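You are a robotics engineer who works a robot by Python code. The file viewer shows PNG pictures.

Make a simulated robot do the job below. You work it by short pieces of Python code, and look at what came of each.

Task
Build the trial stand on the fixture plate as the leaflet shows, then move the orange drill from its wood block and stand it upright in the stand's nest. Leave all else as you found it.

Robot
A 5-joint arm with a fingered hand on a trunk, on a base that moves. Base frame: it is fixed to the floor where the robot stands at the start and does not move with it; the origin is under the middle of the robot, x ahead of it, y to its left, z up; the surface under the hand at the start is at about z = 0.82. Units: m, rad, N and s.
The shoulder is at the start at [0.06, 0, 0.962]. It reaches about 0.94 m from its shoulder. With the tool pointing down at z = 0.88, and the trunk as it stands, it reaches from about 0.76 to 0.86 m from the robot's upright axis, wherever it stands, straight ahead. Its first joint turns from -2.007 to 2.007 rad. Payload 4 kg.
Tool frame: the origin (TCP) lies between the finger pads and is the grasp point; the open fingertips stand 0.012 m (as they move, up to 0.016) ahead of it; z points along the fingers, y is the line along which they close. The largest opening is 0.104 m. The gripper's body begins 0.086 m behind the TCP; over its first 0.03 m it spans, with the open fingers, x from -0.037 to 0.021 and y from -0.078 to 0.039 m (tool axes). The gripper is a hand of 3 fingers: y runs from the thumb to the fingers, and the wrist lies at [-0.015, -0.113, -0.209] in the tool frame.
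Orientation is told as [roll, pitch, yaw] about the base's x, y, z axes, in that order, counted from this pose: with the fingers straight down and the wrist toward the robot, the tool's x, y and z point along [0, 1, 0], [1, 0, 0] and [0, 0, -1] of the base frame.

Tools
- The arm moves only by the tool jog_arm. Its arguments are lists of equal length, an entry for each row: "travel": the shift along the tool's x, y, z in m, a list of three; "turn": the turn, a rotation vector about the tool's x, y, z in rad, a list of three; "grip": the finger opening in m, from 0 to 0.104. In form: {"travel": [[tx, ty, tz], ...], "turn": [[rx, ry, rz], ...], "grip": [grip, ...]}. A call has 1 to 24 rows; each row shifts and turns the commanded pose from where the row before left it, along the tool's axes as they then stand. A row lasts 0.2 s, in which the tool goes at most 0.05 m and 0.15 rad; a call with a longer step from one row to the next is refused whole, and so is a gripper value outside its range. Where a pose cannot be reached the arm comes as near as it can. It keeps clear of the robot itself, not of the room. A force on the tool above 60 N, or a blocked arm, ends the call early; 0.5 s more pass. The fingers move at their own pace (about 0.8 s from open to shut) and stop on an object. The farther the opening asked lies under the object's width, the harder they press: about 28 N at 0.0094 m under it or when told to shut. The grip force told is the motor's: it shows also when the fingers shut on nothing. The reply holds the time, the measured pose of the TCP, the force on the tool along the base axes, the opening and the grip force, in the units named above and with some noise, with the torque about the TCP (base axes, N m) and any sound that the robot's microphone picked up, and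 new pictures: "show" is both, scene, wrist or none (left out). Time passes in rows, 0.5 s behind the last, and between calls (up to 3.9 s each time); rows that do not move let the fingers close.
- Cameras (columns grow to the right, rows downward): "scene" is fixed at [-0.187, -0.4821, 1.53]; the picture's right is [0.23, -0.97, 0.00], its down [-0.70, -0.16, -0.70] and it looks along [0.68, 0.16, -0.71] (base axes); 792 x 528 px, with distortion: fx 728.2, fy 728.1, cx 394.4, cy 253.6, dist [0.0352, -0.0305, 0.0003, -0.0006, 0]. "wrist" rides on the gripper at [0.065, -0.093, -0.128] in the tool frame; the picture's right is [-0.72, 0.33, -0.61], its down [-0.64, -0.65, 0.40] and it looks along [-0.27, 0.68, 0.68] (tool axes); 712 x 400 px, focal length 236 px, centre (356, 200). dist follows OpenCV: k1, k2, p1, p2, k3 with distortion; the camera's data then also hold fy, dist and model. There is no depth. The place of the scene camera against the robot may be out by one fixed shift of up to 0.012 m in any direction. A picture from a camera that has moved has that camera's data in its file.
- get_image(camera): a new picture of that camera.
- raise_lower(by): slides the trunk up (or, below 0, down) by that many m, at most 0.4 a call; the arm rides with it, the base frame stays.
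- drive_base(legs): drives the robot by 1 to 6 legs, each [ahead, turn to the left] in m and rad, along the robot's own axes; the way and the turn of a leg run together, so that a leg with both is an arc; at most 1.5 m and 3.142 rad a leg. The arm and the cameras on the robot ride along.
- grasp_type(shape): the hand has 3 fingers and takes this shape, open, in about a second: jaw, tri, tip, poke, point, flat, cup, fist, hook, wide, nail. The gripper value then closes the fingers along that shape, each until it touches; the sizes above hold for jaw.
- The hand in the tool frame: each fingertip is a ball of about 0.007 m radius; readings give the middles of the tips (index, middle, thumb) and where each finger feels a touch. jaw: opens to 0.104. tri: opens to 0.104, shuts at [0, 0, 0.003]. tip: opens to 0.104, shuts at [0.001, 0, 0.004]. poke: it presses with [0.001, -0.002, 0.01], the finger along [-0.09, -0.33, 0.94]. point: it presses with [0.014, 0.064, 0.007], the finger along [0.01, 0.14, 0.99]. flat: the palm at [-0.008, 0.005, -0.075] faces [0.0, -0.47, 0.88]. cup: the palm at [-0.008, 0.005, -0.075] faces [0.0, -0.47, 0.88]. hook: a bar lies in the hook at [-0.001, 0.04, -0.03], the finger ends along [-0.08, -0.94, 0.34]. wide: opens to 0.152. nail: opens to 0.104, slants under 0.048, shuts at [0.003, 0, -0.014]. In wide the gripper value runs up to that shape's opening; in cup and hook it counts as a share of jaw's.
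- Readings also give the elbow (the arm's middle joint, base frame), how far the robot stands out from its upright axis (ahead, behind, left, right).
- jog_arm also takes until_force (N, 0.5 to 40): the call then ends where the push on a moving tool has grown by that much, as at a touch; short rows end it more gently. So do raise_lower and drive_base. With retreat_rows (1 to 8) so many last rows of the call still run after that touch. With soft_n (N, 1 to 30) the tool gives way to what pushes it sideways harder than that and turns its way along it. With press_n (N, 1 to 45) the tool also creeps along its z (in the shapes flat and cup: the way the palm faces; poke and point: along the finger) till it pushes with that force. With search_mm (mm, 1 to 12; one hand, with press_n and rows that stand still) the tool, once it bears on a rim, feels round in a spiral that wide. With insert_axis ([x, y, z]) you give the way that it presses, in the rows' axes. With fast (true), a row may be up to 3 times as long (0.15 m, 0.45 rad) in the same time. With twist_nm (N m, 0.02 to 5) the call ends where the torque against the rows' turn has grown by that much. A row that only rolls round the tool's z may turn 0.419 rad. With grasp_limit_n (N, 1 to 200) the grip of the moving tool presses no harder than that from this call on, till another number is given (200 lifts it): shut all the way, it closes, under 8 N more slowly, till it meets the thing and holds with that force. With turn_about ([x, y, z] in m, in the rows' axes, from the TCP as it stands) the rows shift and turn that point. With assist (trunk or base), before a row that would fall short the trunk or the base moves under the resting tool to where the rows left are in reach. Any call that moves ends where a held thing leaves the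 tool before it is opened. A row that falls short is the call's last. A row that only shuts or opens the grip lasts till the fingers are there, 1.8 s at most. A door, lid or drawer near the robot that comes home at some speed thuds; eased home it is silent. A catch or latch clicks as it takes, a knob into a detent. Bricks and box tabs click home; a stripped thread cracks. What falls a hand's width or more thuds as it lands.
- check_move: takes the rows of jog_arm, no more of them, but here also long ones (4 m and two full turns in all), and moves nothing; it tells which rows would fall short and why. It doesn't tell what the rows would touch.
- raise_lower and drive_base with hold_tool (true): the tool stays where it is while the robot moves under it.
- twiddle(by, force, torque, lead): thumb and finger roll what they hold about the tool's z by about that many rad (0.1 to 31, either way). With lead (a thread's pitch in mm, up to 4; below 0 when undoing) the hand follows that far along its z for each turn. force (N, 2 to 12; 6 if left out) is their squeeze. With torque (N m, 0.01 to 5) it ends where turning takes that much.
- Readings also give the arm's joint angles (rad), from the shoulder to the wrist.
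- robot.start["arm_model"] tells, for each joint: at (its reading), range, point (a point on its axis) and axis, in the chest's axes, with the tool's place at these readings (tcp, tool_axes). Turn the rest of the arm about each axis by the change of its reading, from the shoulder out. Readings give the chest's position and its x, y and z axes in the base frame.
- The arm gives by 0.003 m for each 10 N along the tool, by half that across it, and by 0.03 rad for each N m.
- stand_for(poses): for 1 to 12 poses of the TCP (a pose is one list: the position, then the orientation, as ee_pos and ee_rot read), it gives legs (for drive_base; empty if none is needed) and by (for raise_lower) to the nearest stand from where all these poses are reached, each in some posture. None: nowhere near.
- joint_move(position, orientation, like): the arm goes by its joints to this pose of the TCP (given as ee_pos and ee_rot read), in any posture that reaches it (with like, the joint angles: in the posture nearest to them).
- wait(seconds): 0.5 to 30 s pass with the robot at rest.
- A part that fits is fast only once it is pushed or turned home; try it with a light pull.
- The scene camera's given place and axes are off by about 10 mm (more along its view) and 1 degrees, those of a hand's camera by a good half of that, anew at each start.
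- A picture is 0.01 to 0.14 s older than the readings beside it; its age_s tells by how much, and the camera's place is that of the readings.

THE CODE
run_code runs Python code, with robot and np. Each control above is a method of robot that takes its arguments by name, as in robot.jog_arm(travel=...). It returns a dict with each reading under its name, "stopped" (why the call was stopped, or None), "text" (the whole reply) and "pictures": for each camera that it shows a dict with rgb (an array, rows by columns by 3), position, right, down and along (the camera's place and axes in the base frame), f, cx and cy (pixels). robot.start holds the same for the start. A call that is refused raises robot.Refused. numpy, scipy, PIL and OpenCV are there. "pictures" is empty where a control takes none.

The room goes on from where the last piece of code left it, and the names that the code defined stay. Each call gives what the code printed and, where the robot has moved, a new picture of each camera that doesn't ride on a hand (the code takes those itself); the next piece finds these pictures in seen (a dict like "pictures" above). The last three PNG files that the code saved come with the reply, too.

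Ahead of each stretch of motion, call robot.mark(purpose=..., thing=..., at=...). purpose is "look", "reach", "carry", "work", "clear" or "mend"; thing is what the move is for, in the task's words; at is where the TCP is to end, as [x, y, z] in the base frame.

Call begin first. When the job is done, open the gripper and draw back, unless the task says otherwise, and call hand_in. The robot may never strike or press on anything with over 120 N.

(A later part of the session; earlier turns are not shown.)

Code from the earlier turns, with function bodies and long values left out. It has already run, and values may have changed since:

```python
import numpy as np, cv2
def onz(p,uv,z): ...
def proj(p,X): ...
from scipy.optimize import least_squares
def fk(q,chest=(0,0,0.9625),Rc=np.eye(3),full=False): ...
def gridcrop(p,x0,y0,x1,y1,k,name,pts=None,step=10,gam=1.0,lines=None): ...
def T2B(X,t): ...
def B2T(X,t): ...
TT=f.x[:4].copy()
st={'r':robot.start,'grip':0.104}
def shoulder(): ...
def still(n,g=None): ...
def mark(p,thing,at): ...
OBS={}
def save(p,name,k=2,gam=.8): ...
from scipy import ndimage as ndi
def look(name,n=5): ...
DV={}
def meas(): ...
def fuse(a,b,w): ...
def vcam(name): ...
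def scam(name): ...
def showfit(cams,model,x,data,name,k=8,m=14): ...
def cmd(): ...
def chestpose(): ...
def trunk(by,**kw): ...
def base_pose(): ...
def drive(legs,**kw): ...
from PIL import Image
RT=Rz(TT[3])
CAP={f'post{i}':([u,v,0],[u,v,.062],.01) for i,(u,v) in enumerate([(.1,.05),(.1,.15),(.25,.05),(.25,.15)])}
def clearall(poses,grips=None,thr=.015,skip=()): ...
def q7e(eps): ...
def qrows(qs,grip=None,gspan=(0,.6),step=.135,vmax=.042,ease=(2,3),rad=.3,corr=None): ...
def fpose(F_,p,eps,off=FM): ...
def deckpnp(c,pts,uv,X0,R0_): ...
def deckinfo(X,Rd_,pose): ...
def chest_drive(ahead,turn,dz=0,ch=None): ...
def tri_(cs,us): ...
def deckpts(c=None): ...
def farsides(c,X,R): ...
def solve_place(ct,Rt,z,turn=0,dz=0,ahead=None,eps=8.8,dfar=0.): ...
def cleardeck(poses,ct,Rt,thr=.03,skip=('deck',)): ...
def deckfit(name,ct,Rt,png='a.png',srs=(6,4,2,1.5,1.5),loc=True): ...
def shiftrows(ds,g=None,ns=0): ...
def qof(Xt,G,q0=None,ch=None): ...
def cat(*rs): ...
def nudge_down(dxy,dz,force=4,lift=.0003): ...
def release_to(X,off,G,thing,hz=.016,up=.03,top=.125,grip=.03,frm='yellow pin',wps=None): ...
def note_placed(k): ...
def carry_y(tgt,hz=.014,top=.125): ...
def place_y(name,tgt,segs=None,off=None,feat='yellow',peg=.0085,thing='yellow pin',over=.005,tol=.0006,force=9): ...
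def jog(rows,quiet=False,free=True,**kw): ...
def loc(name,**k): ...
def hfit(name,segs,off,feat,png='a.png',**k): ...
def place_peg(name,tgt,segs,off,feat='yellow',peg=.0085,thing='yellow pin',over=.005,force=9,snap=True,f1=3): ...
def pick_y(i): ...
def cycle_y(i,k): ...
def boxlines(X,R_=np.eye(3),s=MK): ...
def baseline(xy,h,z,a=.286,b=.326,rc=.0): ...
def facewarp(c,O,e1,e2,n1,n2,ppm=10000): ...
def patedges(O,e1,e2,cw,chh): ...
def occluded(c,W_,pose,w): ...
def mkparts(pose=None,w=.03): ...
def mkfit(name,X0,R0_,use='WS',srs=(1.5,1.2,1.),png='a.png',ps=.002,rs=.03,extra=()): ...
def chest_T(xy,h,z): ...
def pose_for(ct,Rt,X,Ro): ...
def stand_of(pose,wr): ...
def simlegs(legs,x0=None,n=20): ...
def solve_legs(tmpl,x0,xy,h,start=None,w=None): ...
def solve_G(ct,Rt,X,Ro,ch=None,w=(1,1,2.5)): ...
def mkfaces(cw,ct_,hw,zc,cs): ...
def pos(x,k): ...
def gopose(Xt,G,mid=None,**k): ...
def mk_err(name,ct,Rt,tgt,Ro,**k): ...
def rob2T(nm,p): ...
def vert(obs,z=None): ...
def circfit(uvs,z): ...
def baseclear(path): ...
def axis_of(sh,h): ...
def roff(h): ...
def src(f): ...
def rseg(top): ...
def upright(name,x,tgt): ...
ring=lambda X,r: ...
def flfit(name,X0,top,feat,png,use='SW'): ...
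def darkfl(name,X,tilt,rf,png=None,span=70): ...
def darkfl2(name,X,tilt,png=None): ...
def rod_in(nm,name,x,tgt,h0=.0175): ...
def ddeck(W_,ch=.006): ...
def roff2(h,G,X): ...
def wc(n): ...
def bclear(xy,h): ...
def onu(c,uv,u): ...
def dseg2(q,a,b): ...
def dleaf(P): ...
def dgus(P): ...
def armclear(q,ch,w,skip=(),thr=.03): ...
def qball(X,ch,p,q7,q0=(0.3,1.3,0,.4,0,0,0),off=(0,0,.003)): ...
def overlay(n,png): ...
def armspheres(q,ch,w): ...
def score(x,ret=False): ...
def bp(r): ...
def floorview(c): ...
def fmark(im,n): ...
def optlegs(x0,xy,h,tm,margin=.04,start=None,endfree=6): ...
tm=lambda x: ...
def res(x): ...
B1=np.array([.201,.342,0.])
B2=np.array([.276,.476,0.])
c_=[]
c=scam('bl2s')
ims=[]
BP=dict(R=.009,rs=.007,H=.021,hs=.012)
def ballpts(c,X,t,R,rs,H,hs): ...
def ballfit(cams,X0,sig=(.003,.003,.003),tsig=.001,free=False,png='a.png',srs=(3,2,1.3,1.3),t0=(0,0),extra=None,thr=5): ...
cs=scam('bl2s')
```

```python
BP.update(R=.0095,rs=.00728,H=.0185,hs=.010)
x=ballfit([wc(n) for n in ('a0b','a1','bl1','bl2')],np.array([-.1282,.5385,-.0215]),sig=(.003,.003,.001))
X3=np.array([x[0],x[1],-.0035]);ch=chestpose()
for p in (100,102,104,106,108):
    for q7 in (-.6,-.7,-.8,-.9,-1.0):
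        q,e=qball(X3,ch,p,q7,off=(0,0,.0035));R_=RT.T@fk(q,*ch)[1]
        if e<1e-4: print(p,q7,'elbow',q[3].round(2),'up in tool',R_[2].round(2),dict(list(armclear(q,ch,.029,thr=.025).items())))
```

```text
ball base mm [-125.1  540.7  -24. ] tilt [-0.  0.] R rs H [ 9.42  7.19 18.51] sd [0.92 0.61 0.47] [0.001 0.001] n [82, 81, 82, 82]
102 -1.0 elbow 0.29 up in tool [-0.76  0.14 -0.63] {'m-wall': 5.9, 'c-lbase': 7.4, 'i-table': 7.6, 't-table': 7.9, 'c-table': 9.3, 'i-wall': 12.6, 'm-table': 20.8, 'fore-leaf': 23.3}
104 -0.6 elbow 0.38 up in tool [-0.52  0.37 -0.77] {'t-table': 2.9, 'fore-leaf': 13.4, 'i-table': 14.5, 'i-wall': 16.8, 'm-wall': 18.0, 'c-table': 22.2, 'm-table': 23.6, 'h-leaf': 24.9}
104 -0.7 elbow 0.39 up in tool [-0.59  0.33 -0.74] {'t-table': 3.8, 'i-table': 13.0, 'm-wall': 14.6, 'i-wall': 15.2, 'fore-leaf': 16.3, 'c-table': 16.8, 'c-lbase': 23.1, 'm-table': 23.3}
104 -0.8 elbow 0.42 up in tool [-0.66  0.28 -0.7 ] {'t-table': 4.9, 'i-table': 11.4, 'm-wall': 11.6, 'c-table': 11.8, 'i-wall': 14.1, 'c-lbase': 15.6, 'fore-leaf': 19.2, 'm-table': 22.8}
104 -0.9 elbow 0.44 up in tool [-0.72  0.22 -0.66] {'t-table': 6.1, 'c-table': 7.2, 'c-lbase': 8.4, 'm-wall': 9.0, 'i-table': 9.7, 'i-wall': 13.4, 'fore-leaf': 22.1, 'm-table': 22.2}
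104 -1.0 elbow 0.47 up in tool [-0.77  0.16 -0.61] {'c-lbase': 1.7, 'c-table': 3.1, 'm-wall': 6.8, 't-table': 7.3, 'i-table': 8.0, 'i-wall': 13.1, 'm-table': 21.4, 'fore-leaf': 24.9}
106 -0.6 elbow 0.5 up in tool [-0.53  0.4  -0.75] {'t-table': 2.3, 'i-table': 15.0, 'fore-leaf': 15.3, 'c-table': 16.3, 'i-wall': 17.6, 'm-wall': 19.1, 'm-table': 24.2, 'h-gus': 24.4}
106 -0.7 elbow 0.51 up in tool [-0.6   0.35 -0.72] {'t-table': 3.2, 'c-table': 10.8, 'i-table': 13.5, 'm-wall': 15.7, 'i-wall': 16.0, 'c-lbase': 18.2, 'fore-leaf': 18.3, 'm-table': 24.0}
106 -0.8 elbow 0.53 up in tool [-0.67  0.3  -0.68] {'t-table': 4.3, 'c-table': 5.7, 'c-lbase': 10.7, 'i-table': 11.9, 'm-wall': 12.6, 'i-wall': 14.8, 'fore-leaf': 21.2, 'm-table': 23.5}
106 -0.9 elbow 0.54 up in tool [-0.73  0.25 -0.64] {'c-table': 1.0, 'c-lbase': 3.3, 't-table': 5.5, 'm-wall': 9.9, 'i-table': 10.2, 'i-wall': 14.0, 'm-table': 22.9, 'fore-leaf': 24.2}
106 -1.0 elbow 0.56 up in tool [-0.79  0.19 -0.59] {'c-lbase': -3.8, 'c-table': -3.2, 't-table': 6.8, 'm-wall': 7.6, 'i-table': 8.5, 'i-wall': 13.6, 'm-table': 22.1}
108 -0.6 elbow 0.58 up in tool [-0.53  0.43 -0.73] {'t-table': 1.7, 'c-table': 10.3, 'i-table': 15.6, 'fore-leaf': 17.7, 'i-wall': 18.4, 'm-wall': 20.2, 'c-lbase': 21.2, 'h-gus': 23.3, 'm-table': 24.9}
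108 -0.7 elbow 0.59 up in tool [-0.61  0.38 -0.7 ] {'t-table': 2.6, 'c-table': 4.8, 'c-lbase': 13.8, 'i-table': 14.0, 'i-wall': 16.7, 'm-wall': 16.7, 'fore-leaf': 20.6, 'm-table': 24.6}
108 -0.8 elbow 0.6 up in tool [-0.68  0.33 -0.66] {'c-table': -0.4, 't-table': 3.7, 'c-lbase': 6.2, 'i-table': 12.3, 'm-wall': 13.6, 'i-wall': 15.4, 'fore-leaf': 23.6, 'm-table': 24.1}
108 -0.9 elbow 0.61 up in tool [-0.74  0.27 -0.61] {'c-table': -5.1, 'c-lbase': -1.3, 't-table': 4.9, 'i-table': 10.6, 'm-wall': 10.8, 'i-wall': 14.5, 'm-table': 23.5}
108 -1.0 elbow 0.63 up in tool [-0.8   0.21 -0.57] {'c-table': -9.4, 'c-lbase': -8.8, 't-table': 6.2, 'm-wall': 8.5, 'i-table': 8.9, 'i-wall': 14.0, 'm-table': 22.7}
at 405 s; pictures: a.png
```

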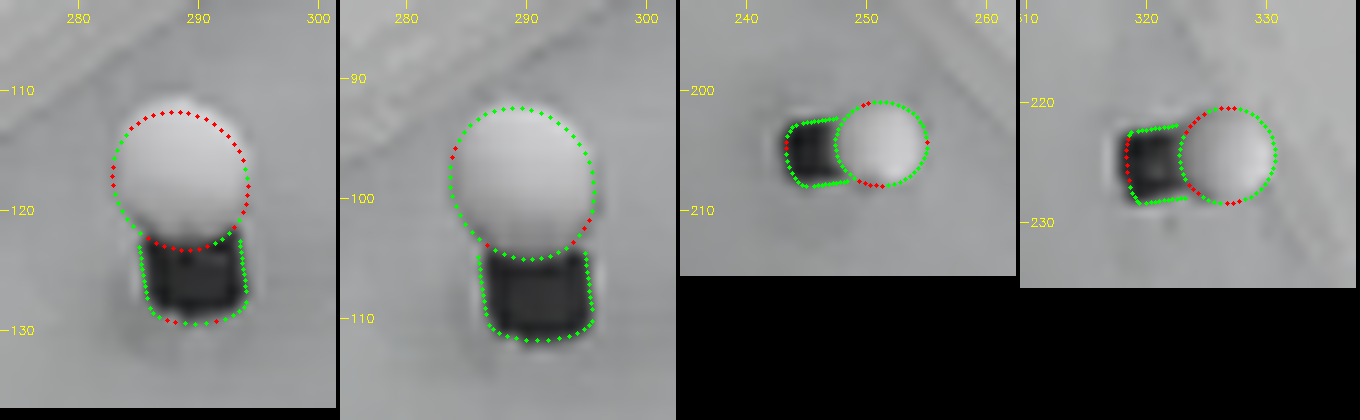

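```python
X3=np.array([-.127,.5395,-.0035]);CAP['ball3']=([X3[0],X3[1],-.016],X3,.0095)
CAP['ball1']=([.199,.342,-.016],[.199,.342,-.0035],.0095);CAP['ball2']=([.2753,.481,-.016],[.2753,.481,-.0035],.0095)
OFB=(0,0,.0035);Q7=-.78;PP=104
sh=B2T(shoulder(),TT);dr=np.r_[(X3-sh)[:2],0];D3=np.linalg.norm(dr);dr/=D3;dl=np.array([-dr[1],dr[0],0]);print(D3,dr)
qg,e=qball(X3,ch,PP,Q7,off=OFB);Rg=RT.T@fk(qg,*ch)[1];zt=Rg[:,2];print(zt)
def qb_(X,p=PP,q7=Q7):
    q,e=qball(np.array(X),chestpose(),p,q7,q0=(.4,.7,0,1.3,0,0,0),off=OFB);assert e<1e-4,e;return q
def pathclear(qs,w=.029,thr=.02,skip=(),n=8):
    o={};ch=chestpose()
    for i,(a,b) in enumerate(zip(qs[:-1],qs[1:])):
        for t in np.linspace(0,1,n):
            for k,v in armclear(a+(b-a)*t,ch,w,skip,thr).items():
                if v<o.get(k,(99,))[0]: o[k]=(v,round(i+t,2))
    return dict(sorted(o.items(),key=lambda kv:kv[1]))
q0=np.array(st['r']['joint angles'])
W1=X3-dr*.23+dl*.012+[0,0,.05];W2=X3-dr*.075+dl*.010+[0,0,.018];W3=X3-zt*.02
qs=[q0,qb_(W1),qb_(W2,105),qb_(W3,105),qg]
print(W1,W2,W3);print(pathclear(qs));print(np.round(qs,2))
```

```text
0.894698070884022 [0.7771 0.6294 0.    ]
[ 0.7072  0.0409 -0.7059]
[-0.3133  0.4041  0.0465] [-0.1916  0.5001  0.0145] [-0.1411  0.5387  0.0106]
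{'t-ball3': (3.2, np.float64(4.0)), 't-table': (4.7, np.float64(4.0)), 'i-ball3': (6.2, np.float64(4.0)), 'm-ball3': (6.5, np.float64(4.0)), 'i-table': (11.7, np.float64(4.0)), 'c-table': (12.8, np.float64(4.0)), 'm-wall': (13.2, np.float64(3.71)), 'i-wall': (15.4, np.float64(3.71)), 'c-lbase': (16.8, np.float64(4.0)), 'fore-leaf': (18.5, np.float64(4.0))}
[[ 0.36 -0.13  0.    2.29  0.   -0.18 -0.68]
 [ 0.4   0.38  0.    1.87  0.   -0.27 -0.78]
 [ 0.41  0.84  0.    1.19  0.   -0.07 -0.78]
 [ 0.41  1.12  0.    0.67  0.    0.16 -0.78]
 [ 0.42  1.24  0.    0.47  0.    0.26 -0.78]]
at 405 s; pictures: none, as the robot has not moved
```

```python
mark('reach','ball behind the leaflet',X3)
rows,poses=qrows([qb_(W1),qb_(W2,105)],grip=.029,rad=.3,vmax=.035)
r=jog(rows)
look('bl3',5);DV['bl3']=np.zeros(6);save(OBS['bl3']['W'],'w.png')
x=ballfit([wc('bl3')],X3-[0,0,.0185],sig=(.004,.004,.003),srs=(7,4,2,1.3,1.3))
print(r['joint angles'],qb_(W2,105).round(3))
```

```text
t 407.6 stop None T [-0.1939  0.4991  0.0175] tilt [-0.753 -0.304] F [0.5, -0.2, -0.1] w 0.0291 0.0
    meas-plan [ 0.2 -1.2  0.8] [ 0.001  0.001 -0.   ]
ball base mm [-132.1  536.7  -21.9] tilt [-0. -0.] R rs H [ 9.67  7.25 18.49] sd [1.38 0.67 0.31] [0.001 0.001] n [75]
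[0.407, 0.838, 0.0, 1.19, 0.0, -0.072, -0.78] [ 0.406  0.842  0.     1.187  0.    -0.074 -0.78 ]
at 408 s; pictures: scene, w.png, a.png
```

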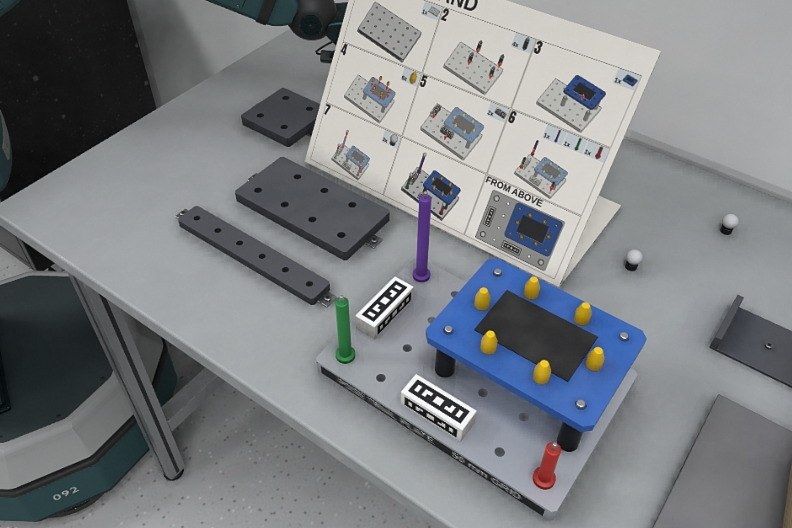

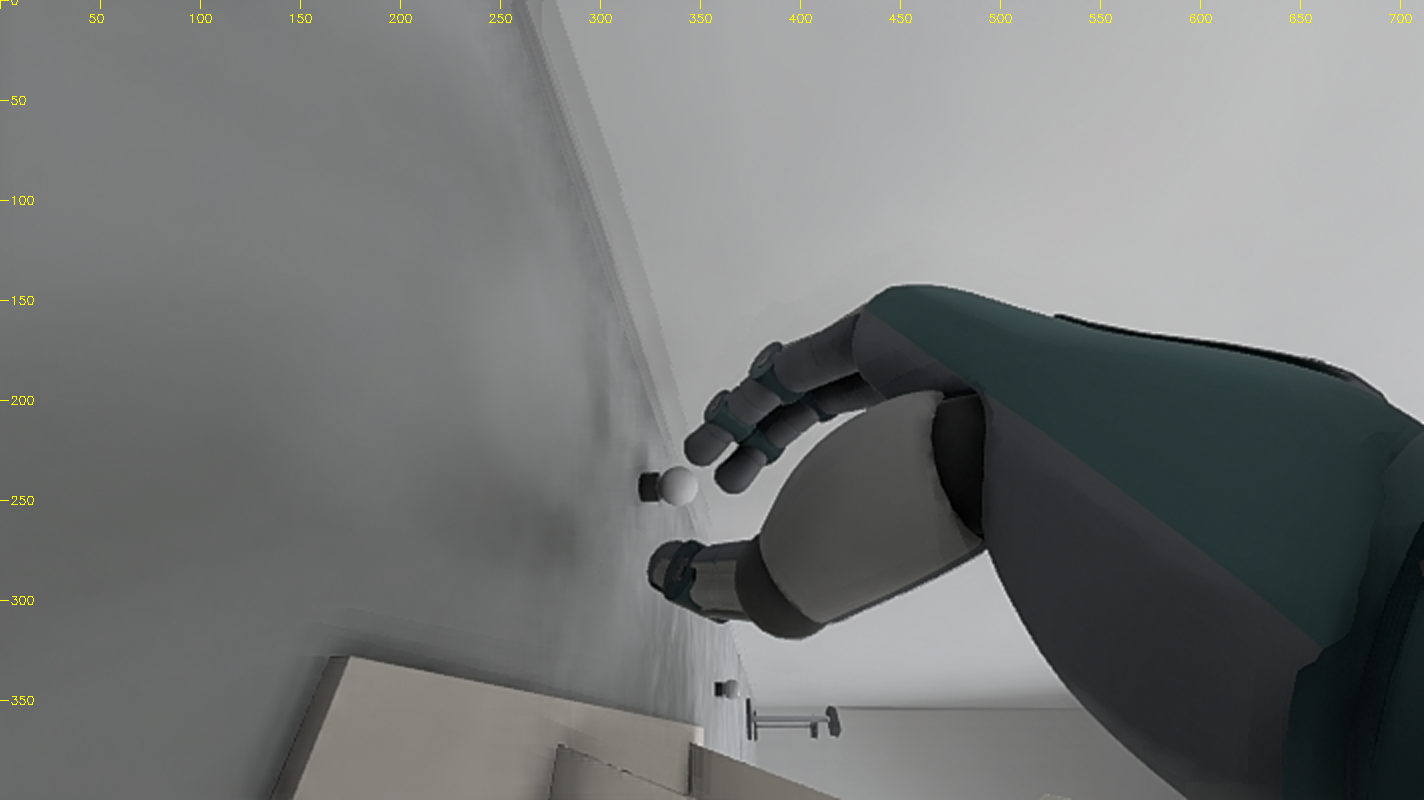

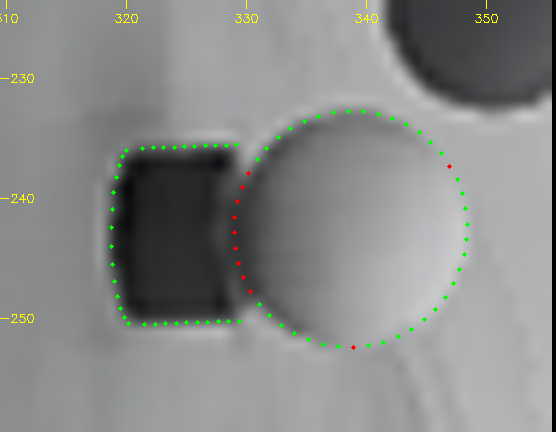

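```python
for n in ('a0b','a1','a2','bl1','bl2','bl3'):
    print(n,wc(n)['position'].round(3),n in DV and DV[n][:3].round(4),end=' ');x=ballfit([wc(n)],np.array([-.129,.538,-.022]),sig=(.005,.005,.0001),srs=(4,2,1.3,1.3),png=None)
w=wc('b1');print(onz(w,np.array([550.3,156.3]),-.0035))
x=ballfit([wc('b1')],np.array([-.129,.538,-.022]),sig=(.005,.005,.0001),srs=(2,1.3,1.3),png='b.png')
w=wc('bl3');print('ball2 predicted',proj(w,np.array([[.2753,.481,-.0035]])),'base corner',proj(w,np.array([[-.2836,.4383,-.0127],[-.2052,.428,-.0109]])))
Image.fromarray(gridcrop(w,345,330,385,360,20,None,step=5)).save('a.png')
```

```text
a0b [-0.464  0.315  0.185] False ball base mm [-125.9  539.8  -22. ] tilt [ 0. -0.] R rs H [ 9.53  7.23 18.51] sd [0.33 0.24 0.1 ] [0.001 0.001] n [82]
a1 [-0.463  0.32   0.149] False ball base mm [-128.9  538.   -22. ] tilt [-0.  0.] R rs H [ 9.53  7.22 18.5 ] sd [0.36 0.26 0.1 ] [0.001 0.001] n [81]
a2 [-0.591  0.182  0.328] False ball base mm [-127.9  540.8  -22. ] tilt [ 0. -0.] R rs H [ 9.5   7.22 18.5 ] sd [0.37 0.31 0.1 ] [0.001 0.001] n [78]
bl1 [-0.607  0.182  0.349] [ 0.0003 -0.0003  0.0002] ball base mm [-129.2  538.2  -22. ] tilt [ 0. -0.] R rs H [ 9.32  7.23 18.5 ] sd [0.37 0.31 0.1 ] [0.001 0.001] n [82]
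bl2 [-0.594  0.25   0.138] [0. 0. 0.] ball base mm [-135.2  534.7  -22. ] tilt [-0.  0.] R rs H [ 9.5  7.2 18.5] sd [0.75 0.49 0.1 ] [0.001 0.001] n [81]
bl3 [-0.346  0.433  0.035] [0. 0. 0.] ball base mm [-132.   536.8  -22. ] tilt [-0. -0.] R rs H [ 9.68  7.26 18.49] sd [0.59 0.29 0.1 ] [0.001 0.001] n [76]
[-0.1273  0.5397 -0.0035]
ball base mm [-128.1  538.1  -22. ] tilt [ 0. -0.] R rs H [ 9.48  7.27 18.5 ] sd [0.36 0.54 0.1 ] [0.001 0.001] n [46]
ball2 predicted [[365.6672 344.4898]] base corner [[182.5867 342.698 ]
 [288.6289 383.164 ]]
at 408 s; pictures: b.png, a.png
```

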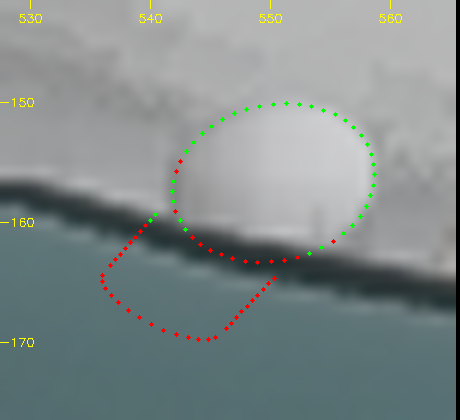

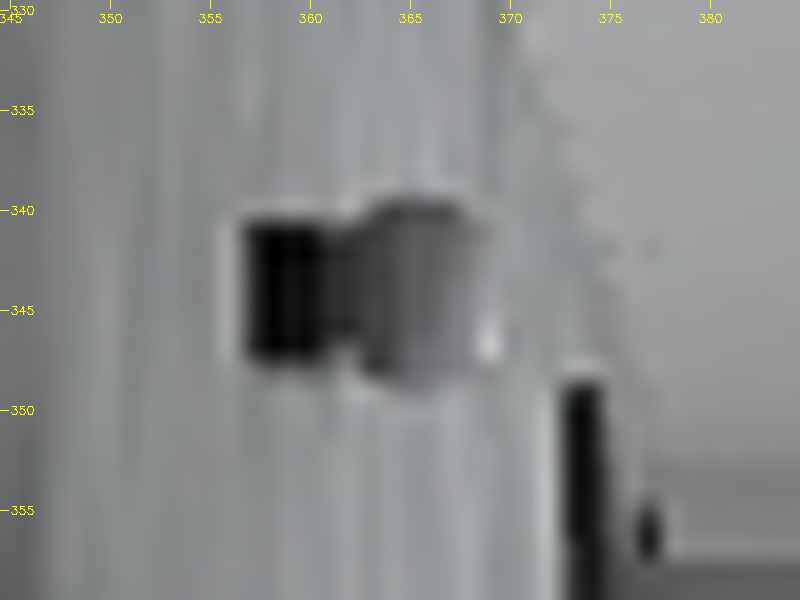

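```python
w=wc('bl3');o=np.array(w['position']);Cb=np.array([-.132,.5368,-.0035]);X3=o+(Cb-o)*((-.1285-o[0])/(Cb[0]-o[0]));print(X3)
CAP['ball3']=([X3[0],X3[1],-.016],X3,.0095)
def qgo(Xs,ps,q7=None,off=OFB,**k):
    """joint path, with the model's offset at the present joints taken out"""
    q7=Q7 if q7 is None else q7
    q0=np.array(st['r']['joint angles']);ch=chestpose();Pq,Rq=fk(q0,*ch);Pc,Rc_=cmd();dP=Pc-Pq;dR=Rc_@Rq.T
    dT=RT.T@(dP+(dR-np.eye(3))@Rq@np.array(off));qs=[]
    for X,p in zip(Xs,ps):
        q,e=qball(np.array(X)-dT,ch,p,q7,q0=q0 if not qs else qs[-1],off=off);assert e<1e-4,e;qs.append(q)
    return qrows(qs,corr=lambda pr:(pr[0]+dP,dR@pr[1]),**k),qs
st['cmd']=fuse(cmd(),meas(),.5)
(rows,poses),qs=qgo([X3-zt*.03-dr*.012,X3-zt*.018],[105,105],vmax=.02,rad=.1)
print(len(poses),pathclear([np.array(st['r']['joint angles'])]+qs))
r=jog(rows)
look('bl4',5);DV['bl4']=np.zeros(6);save(OBS['bl4']['W'],'w.png')
x=ballfit([wc('bl4')],X3-[0,0,.0185],sig=(.004,.004,.003),srs=(5,3,2,1.3,1.3))
x2=ballfit([wc('bl3'),wc('bl4')],X3-[0,0,.0185],sig=(.004,.004,.003),srs=(5,3,2,1.3,1.3),png='b.png')
```

```text
[-0.1285  0.5385 -0.0041]
6 {'t-ball3': (11.3, np.float64(2.0)), 'i-ball3': (12.4, np.float64(2.0)), 'm-ball3': (12.9, np.float64(2.0)), 'm-wall': (16.1, np.float64(2.0)), 't-table': (17.1, np.float64(2.0)), 'i-wall': (18.3, np.float64(2.0))}
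t 409.2 stop None T [-0.1439  0.5381  0.0126] tilt [-0.756 -0.306] F [-0.2, 0.4, -0.5] w 0.0291 0.0
    meas-plan [-0.2  0.6  1.9] [-0.001  0.001  0.001]
ball base mm [-131.4  537.5  -21.3] tilt [-0.  0.] R rs H [ 9.67  7.26 18.49] sd [0.88 0.35 0.24] [0.001 0.001] n [71]
ball base mm [-128.4  538.6  -22.3] tilt [-0.  0.] R rs H [ 9.81  7.37 18.52] sd [0.79 0.34 0.23] [0.001 0.001] n [75, 74]
at 409 s; pictures: scene, w.png, a.png, b.png
```

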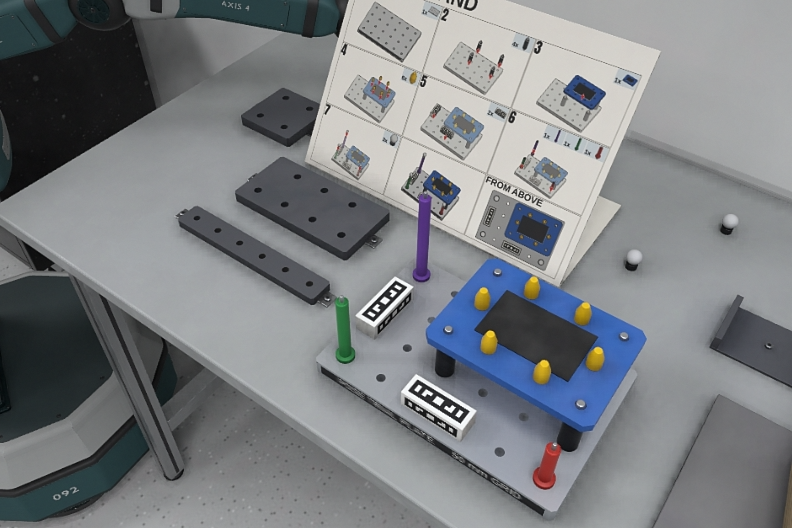

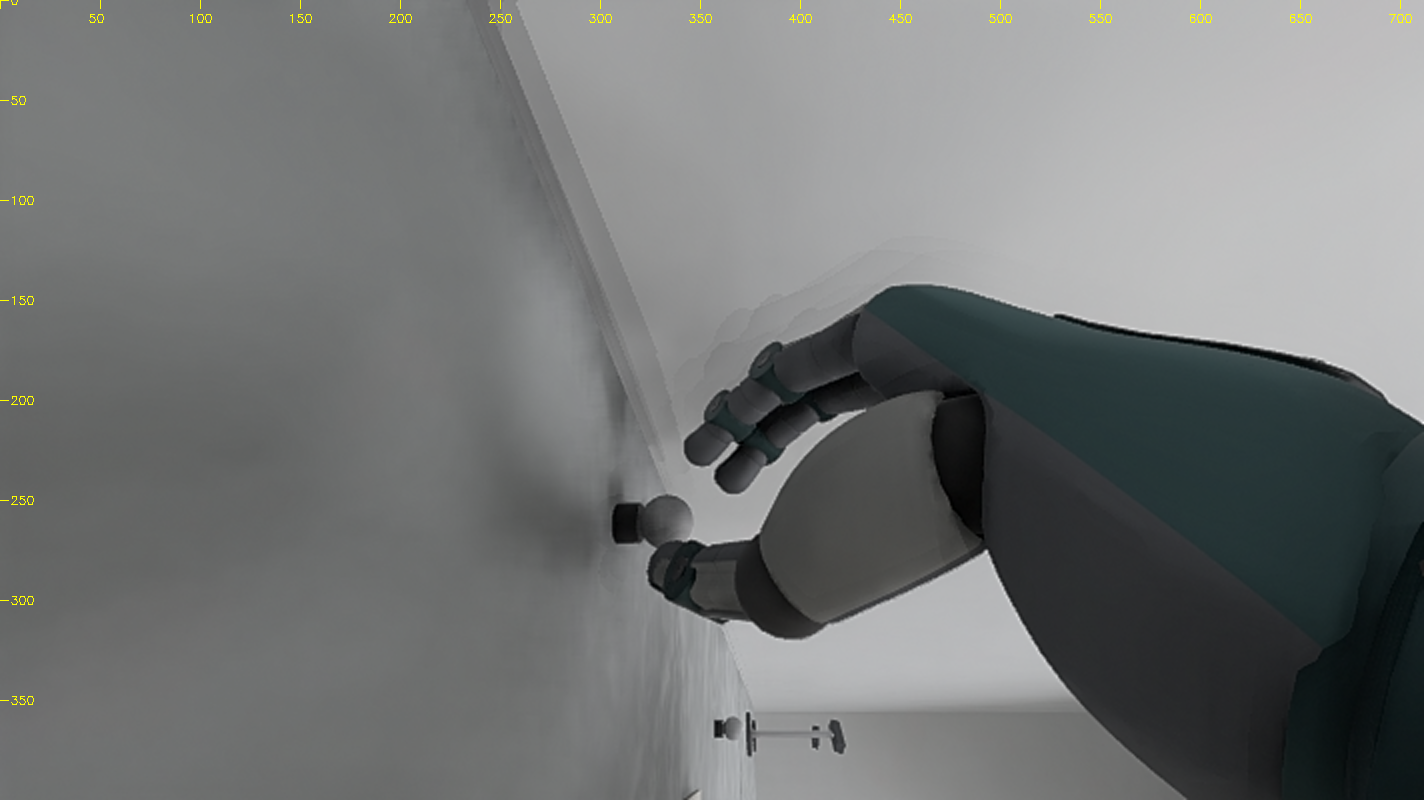

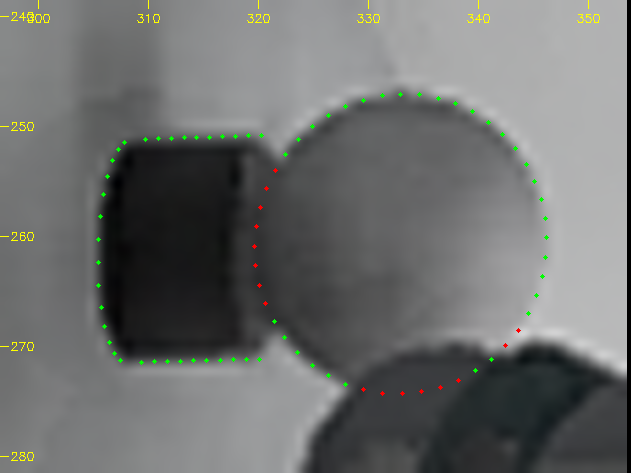

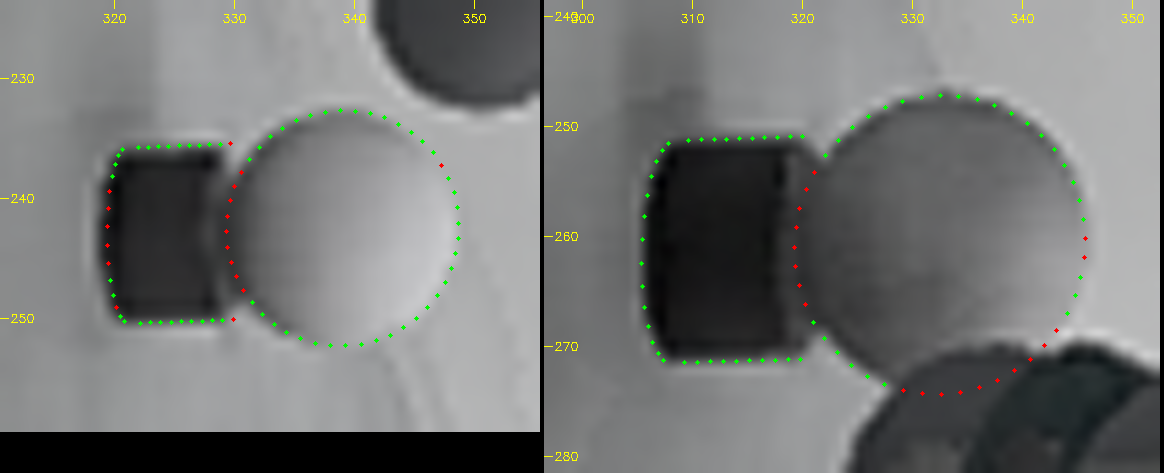

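```python
w=wc('bl4');o=np.array(w['position']);Cb=x[:3]+[0,0,.0185];X3=o+(Cb-o)*((-.129-o[0])/(Cb[0]-o[0]));print(X3)
st['cmd']=(OBS['bl4']['P'],cmd()[1])
(rows,poses),qs=qgo([X3+[0,0,.0005]],[104.5],vmax=.006,ease=(1,1))
print(len(poses),pathclear([np.array(st['r']['joint angles'])]+qs))
r=jog(rows,until_force=3)
look('bl5',5);DV['bl5']=np.zeros(6)
x=ballfit([wc('bl5')],X3-[0,0,.0185],sig=(.001,.001,.003),srs=(4,2,1.3,1.3))
w=wc('bl5');P,R=OBS['bl5']['P'],OBS['bl5']['R'];print('ball in tool',R.T@(T2B(x[:3]+[0,0,.0185],TT)-P))
Image.fromarray(gridcrop(w,300,200,420,320,8,None,step=10,gam=.7)).save('b.png')
```

```text
[-0.129   0.5384 -0.0033]
4 {'t-ball3': (3.6, np.float64(1.0)), 't-table': (5.5, np.float64(1.0)), 'i-ball3': (6.2, np.float64(1.0)), 'm-ball3': (6.8, np.float64(1.0)), 'c-table': (12.3, np.float64(1.0)), 'i-table': (12.8, np.float64(1.0)), 'm-wall': (14.6, np.float64(0.57)), 'c-lbase': (16.3, np.float64(1.0)), 'i-wall': (16.7, np.float64(0.57)), 'fore-leaf': (19.1, np.float64(1.0))}
t 410.5 stop None T [-0.1318  0.5385 -0.0007] tilt [-0.746 -0.3  ] F [-0.3, 0.0, -0.3] w 0.0291 0.2
    meas-plan [-0.4  0.4 -0.5] [-0.001 -0.002 -0.   ]
ball base mm [-130.   537.3  -21.4] tilt [-0. -0.] R rs H [ 9.71  7.22 18.51] sd [0.62 0.25 0.14] [0.001 0.001] n [77]
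ball in tool [-0.0002 -0.0014  0.0027]
at 410 s; pictures: scene, a.png, b.png
```

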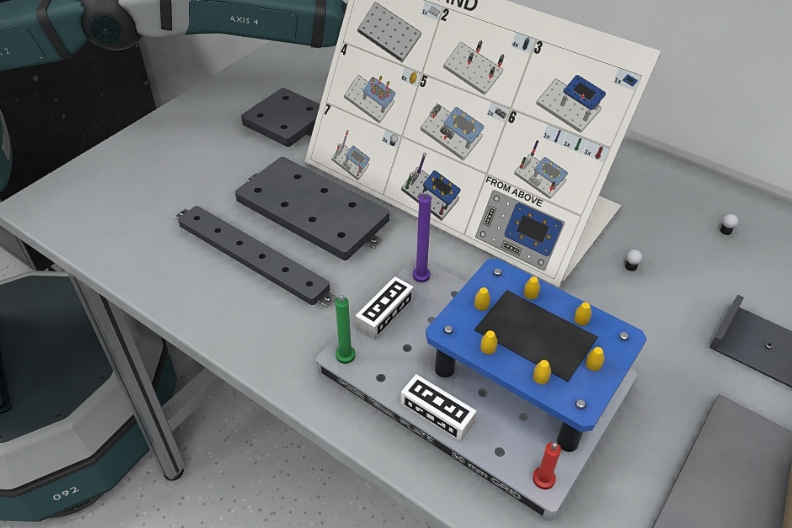

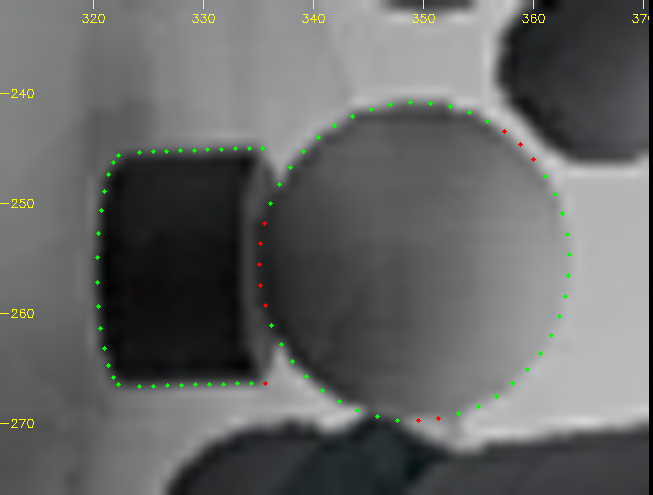

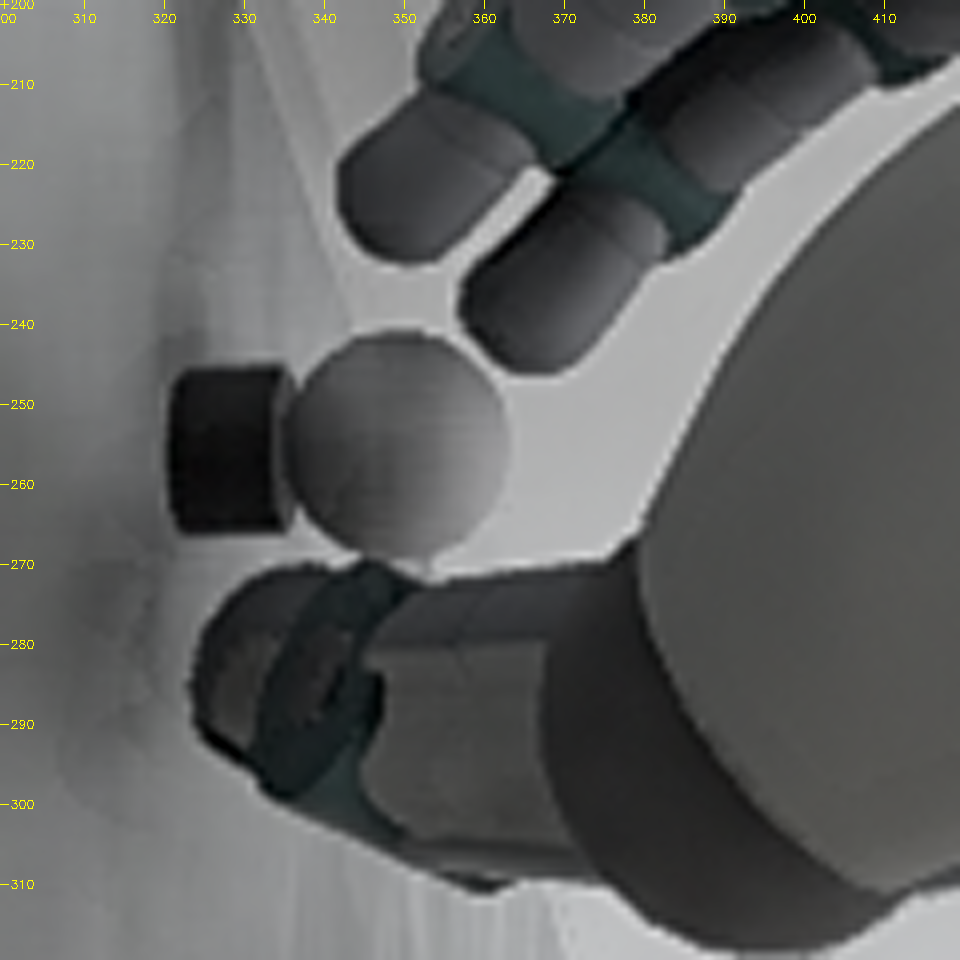

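```python
Rt_=RT.T@OBS['bl5']['R'];d=Rt_@np.array([0,-.002,0]);d[2]=0;print(d)
rows=cat(shiftrows([d*.7],g=.026),)
rows=shiftrows([d,d,d],g=.025);rows['grip']=[.026,.023,.020]
r=jog(cat(rows,still(1,0.0)),free=False,grasp_limit_n=6)
look('bl6',5);DV['bl6']=np.zeros(6)
x=ballfit([wc('bl6')],X3-[0,0,.0185],sig=(.001,.001,.003),srs=(4,2,1.3,1.3),tsig=.1)
w=wc('bl6');P,R=OBS['bl6']['P'],OBS['bl6']['R'];print('ball in tool',R.T@(T2B(x[:3]+np.r_[x[3:5],1]*.0185,TT)-P))
Image.fromarray(gridcrop(w,300,200,420,320,8,None,step=10,gam=.7)).save('b.png');print(r['text'])
```

```text
[-0.0005 -0.0019  0.    ]
t 412.8 stop None T [-0.1321  0.5362 -0.0017] tilt [-0.745 -0.299] F [-0.4, 1.1, 0.1] w 0.0144 4.6
    mean force: [0.14, 0.01, 0.38]
    touch: [[0.0057, 0.0105, 0.0038], [-0.0059, 0.0103, 0.0038], [0.0002, -0.0092, 0.0025]]
    meas-plan [ 0.  -0.4 -1.1] [ 0.    -0.001  0.   ]
ball base mm [-130.   538.   -22.1] tilt [-0.074 -0.06 ] R rs H [ 9.62  7.22 18.52] sd [0.71 0.3  0.22] [0.041 0.02 ] n [64]
ball in tool [0.001  0.0002 0.0019]
time_s: 412.8
ee_pos: [0.8241, -0.3899, 0.8419]
ee_rot: [-0.746, -0.299, -0.643]
wrist_force: [-0.4, 1.1, 0.1]
mean force: [0.14, 0.01, 0.38]
ft_torque: [-0.02, 0.01, 0.01]
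gripper_width: 0.0144
grip_force: 4.6
shape: tri
fingertips: [[0.0077, 0.0133, 0.0034], [-0.0082, 0.0141, 0.0039], [-0.0005, -0.0143, 0.0032]]
touch: [[0.0057, 0.0105, 0.0038], [-0.0059, 0.0103, 0.0038], [0.0002, -0.0092, 0.0025]]
joint angles: [0.421, 1.199, 0.0, 0.562, 0.0, 0.204, -0.778]
elbow: [0.6719, 0.1493, 0.9946]
joints allow a turn about the tool's z of: [0.0, 0.0]
trunk travel left (down, up): [-0.418, 0.572]
robot x, y, heading: [0.5353, 0.5062, -0.85]
stands out: [0.907, 0.286, 0.326, 0.393]
chest position: [0.5336, 0.5073, 0.9066]
chest axes: [[0.6614, -0.7501, 0.0], [0.7501, 0.6614, 0.0], [0.0, 0.0, 1.0]]
at 413 s; pictures: scene, a.png, b.png
```

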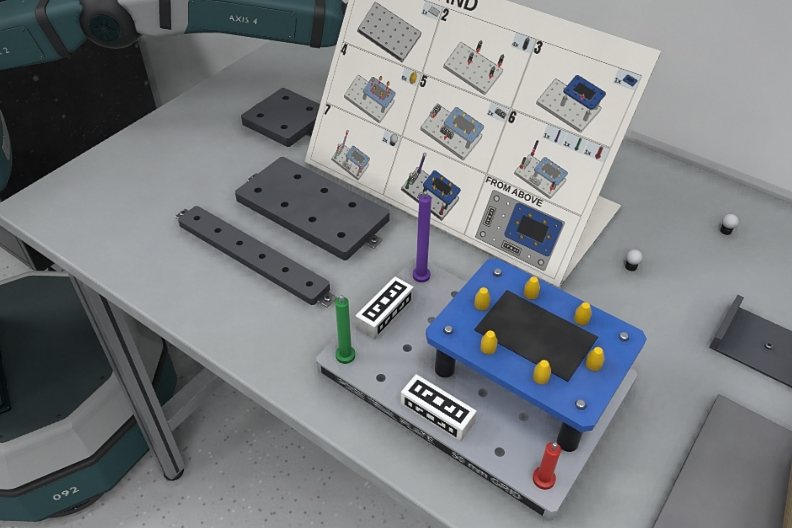

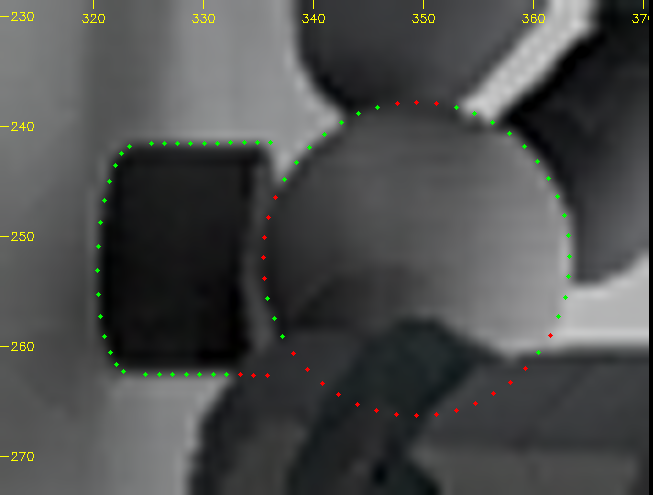

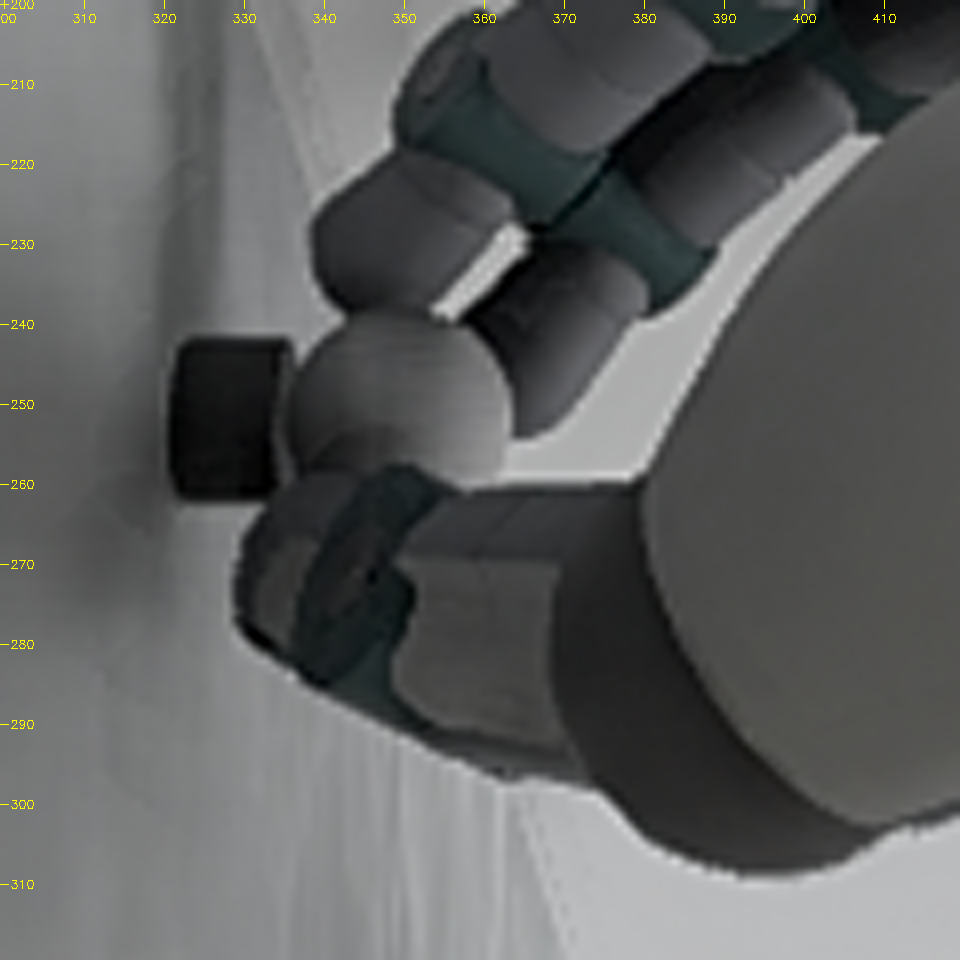

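```python
CAP.pop('ball3')
def pinfit(name,X,top,png='a.png',use='SW'):
    cams=[c for c,n in((scam(name),'S'),(wc(name),'W')) if n in use]
    return cams
ims=[]
for n,X in (('rd0',[-.2552,.2079,.053]),('gr0',[-.2051,.2078,.088]),('gr2',[0,.1504,.130]),('b8',[-.1548,.2078,.123])):
    w=wc(n);X=np.array(X);u=proj(w,X[None])[0];P_=np.array([X+[0,0,z] for z in (0,.004,.006,.008,.010)])
    ims.append(gridcrop(w,int(u[0])-16,int(u[1])-18,int(u[0])+16,int(u[1])+14,12,None,step=10,pts=proj(w,P_)))
Image.fromarray(np.hstack(ims)).save('a.png')
c=scam('bl6');ims=[]
for X in ([0,.1504,.130],[0.0002,0.0001,.095],[.2498,-.0002,.060]):
    X=np.array(X);u=proj(c,X[None])[0];P_=np.array([X+[0,0,z] for z in (0,.004,.006,.008,.010)])
    ims.append(gridcrop(c,int(u[0])-12,int(u[1])-14,int(u[0])+12,int(u[1])+10,20,None,step=10,pts=proj(c,P_)))
Image.fromarray(np.hstack(ims)).save('b.png')
HV=np.array([0,.1504,.130+.0185+.017])
Xs=[X3+[-.006,-.003,.012],W2+[0,0,.003],W1,[-.385,.315,.11],[-.33,.175,.17],[-.08,.14,.185],HV];ps=[104.5,105,104.5,104.5,104.5,104.5,104.5]
(rows,poses),qs=qgo(Xs,ps,vmax=.04,rad=.25)
print(len(poses),pathclear([np.array(st['r']['joint angles'])]+qs,w=.015,thr=.03));print(clearall(poses,[.015]*len(poses),.03));print(np.round(qs,2))
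```

```text
23 {'t-table': (5.7, np.float64(0.0)), 'i-table': (8.9, np.float64(0.0)), 'c-table': (10.7, np.float64(0.0)), 'c-lbase': (14.2, np.float64(0.0)), 'fore-leaf': (16.8, np.float64(1.0)), 't-purple': (17.5, np.float64(7.0)), 'm-wall': (20.0, np.float64(0.0)), 'm-table': (20.1, np.float64(0.0)), 'h-leaf': (20.4, np.float64(1.29)), 'i-purple': (21.6, np.float64(7.0)), 'i-wall': (22.0, np.float64(0.0)), 'h-gus': (29.8, np.float64(0.0))}
{'i-table': (22.2, 0), 'i-wall': (25.7, 0), 'm-wall': (23.6, 0), 't-table': (19.0, 0), 'h-leaf': (21.6, 0), 'c-table': (23.4, 0), 'c-lbase': (26.8, 0), 'i-purple': (22.9, 22), 't-purple': (18.7, 22)}
[[ 0.42  1.15  0.    0.62  0.    0.19 -0.78]
 [ 0.41  0.84  0.    1.19  0.   -0.07 -0.78]
 [ 0.4   0.38  0.    1.88  0.   -0.29 -0.78]
 [ 0.43 -0.01  0.    2.18  0.   -0.21 -0.78]
 [ 0.71 -0.15  0.    2.14  0.   -0.03 -0.78]
 [ 0.88  0.51  0.    1.25  0.    0.2  -0.78]
 [ 0.89  0.85  0.    0.74  0.    0.37 -0.78]]
at 413 s; pictures: a.png, b.png
```

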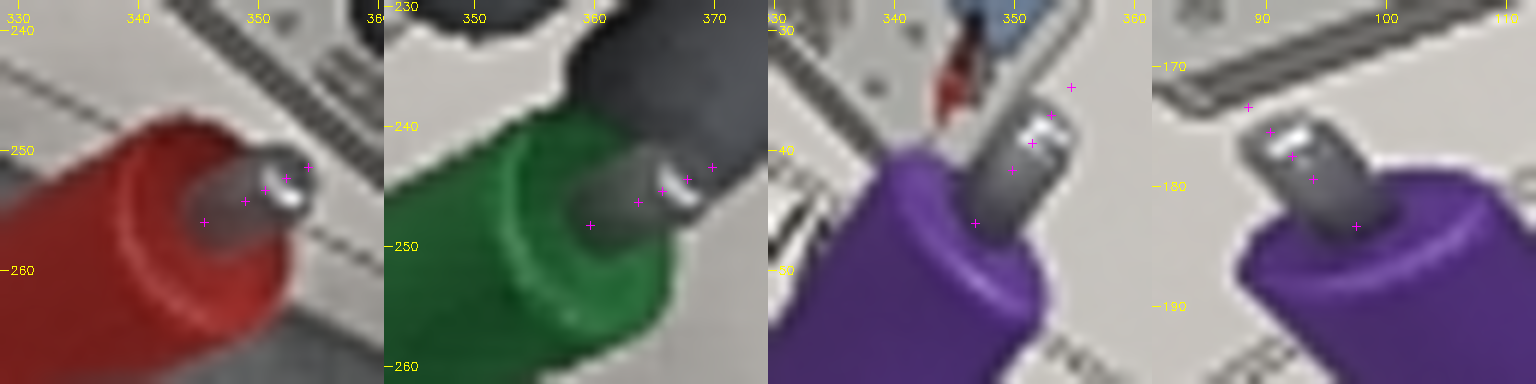

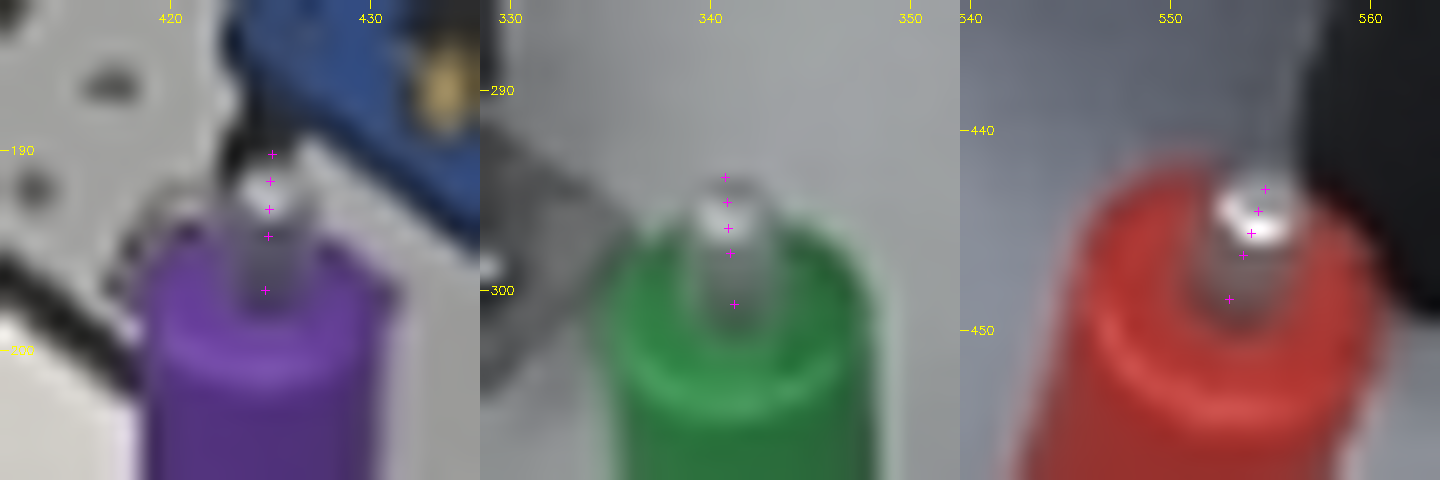

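```python
for k,h in (('purple',.130),('green',.095),('red',.060)): CAP[k]=(CAP[k][0],[CAP[k][0][0],CAP[k][0][1],h+.002],.0068)
mark('carry','ball for the purple rod',HV-[0,0,.017])
r=jog(rows,grasp_limit_n=8)
loc('bp0',png='w.png',ps=.002,rs=.004,sr0=5)
def heldball(name,off=None,png='a.png',t0=None,use='SW',X0=None):
    w,(P,R)=vcam(name);cams=[c for c,n in((scam(name),'S'),(w,'W')) if n in use]
    ax=RT.T@R@HB['ax'];ax=ax/ax[2];C_=B2T(P+R@HB['c'],TT);X0=C_-ax/np.linalg.norm(ax)*BP['H']
    x=ballfit(cams,X0,sig=(.002,.002,.002),tsig=.05,t0=ax[:2],srs=(3,2,1.3,1.3),png=png)
    a=np.r_[x[3:5],1];a/=np.linalg.norm(a);HB['c']=R.T@(T2B(x[:3]+a*BP['H'],TT)-P);HB['ax']=R.T@RT@a;HB['b']=R.T@(T2B(x[:3],TT)-P)
    print('in tool',HB['c'],HB['ax']);return x
R6=OBS['bl6']['R'];HB=dict(c=np.array([.0003,.001,.0032]),ax=R6.T@RT@np.array([-.02,-.03,1.]))
x=heldball('bp0')
```

```text
t 417.9 stop None T [-0.0017  0.1521  0.1654] tilt [-0.745 -0.298] F [-0.7, -0.1, 0.1] w 0.0134 8.5
    touch: [[0.0063, 0.0105, 0.0042], [-0.0054, 0.0101, 0.0042], [0.0, -0.0078, 0.003]]
    meas-plan [ 0.7  0.9 -3. ] [ 0.003 -0.003 -0.   ]
locate bp0 dT mm [ 1.   0.3 -0.5] rot [ 0.0011  0.001  -0.001 ] edges 279 / 322 holes 2 0.08 TCP [-0.0007  0.1524  0.1649]
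ball base mm [  2.1 153.  144.1] tilt [ 0.004 -0.02 ] R rs H [ 9.74  7.24 18.52] sd [0.2  0.09 0.1 ] [0.014 0.01 ] n [65, 70]
in tool [0.0004 0.0013 0.0034] [-0.663   0.2804 -0.6942]
at 418 s; pictures: scene, w.png, a.png
```

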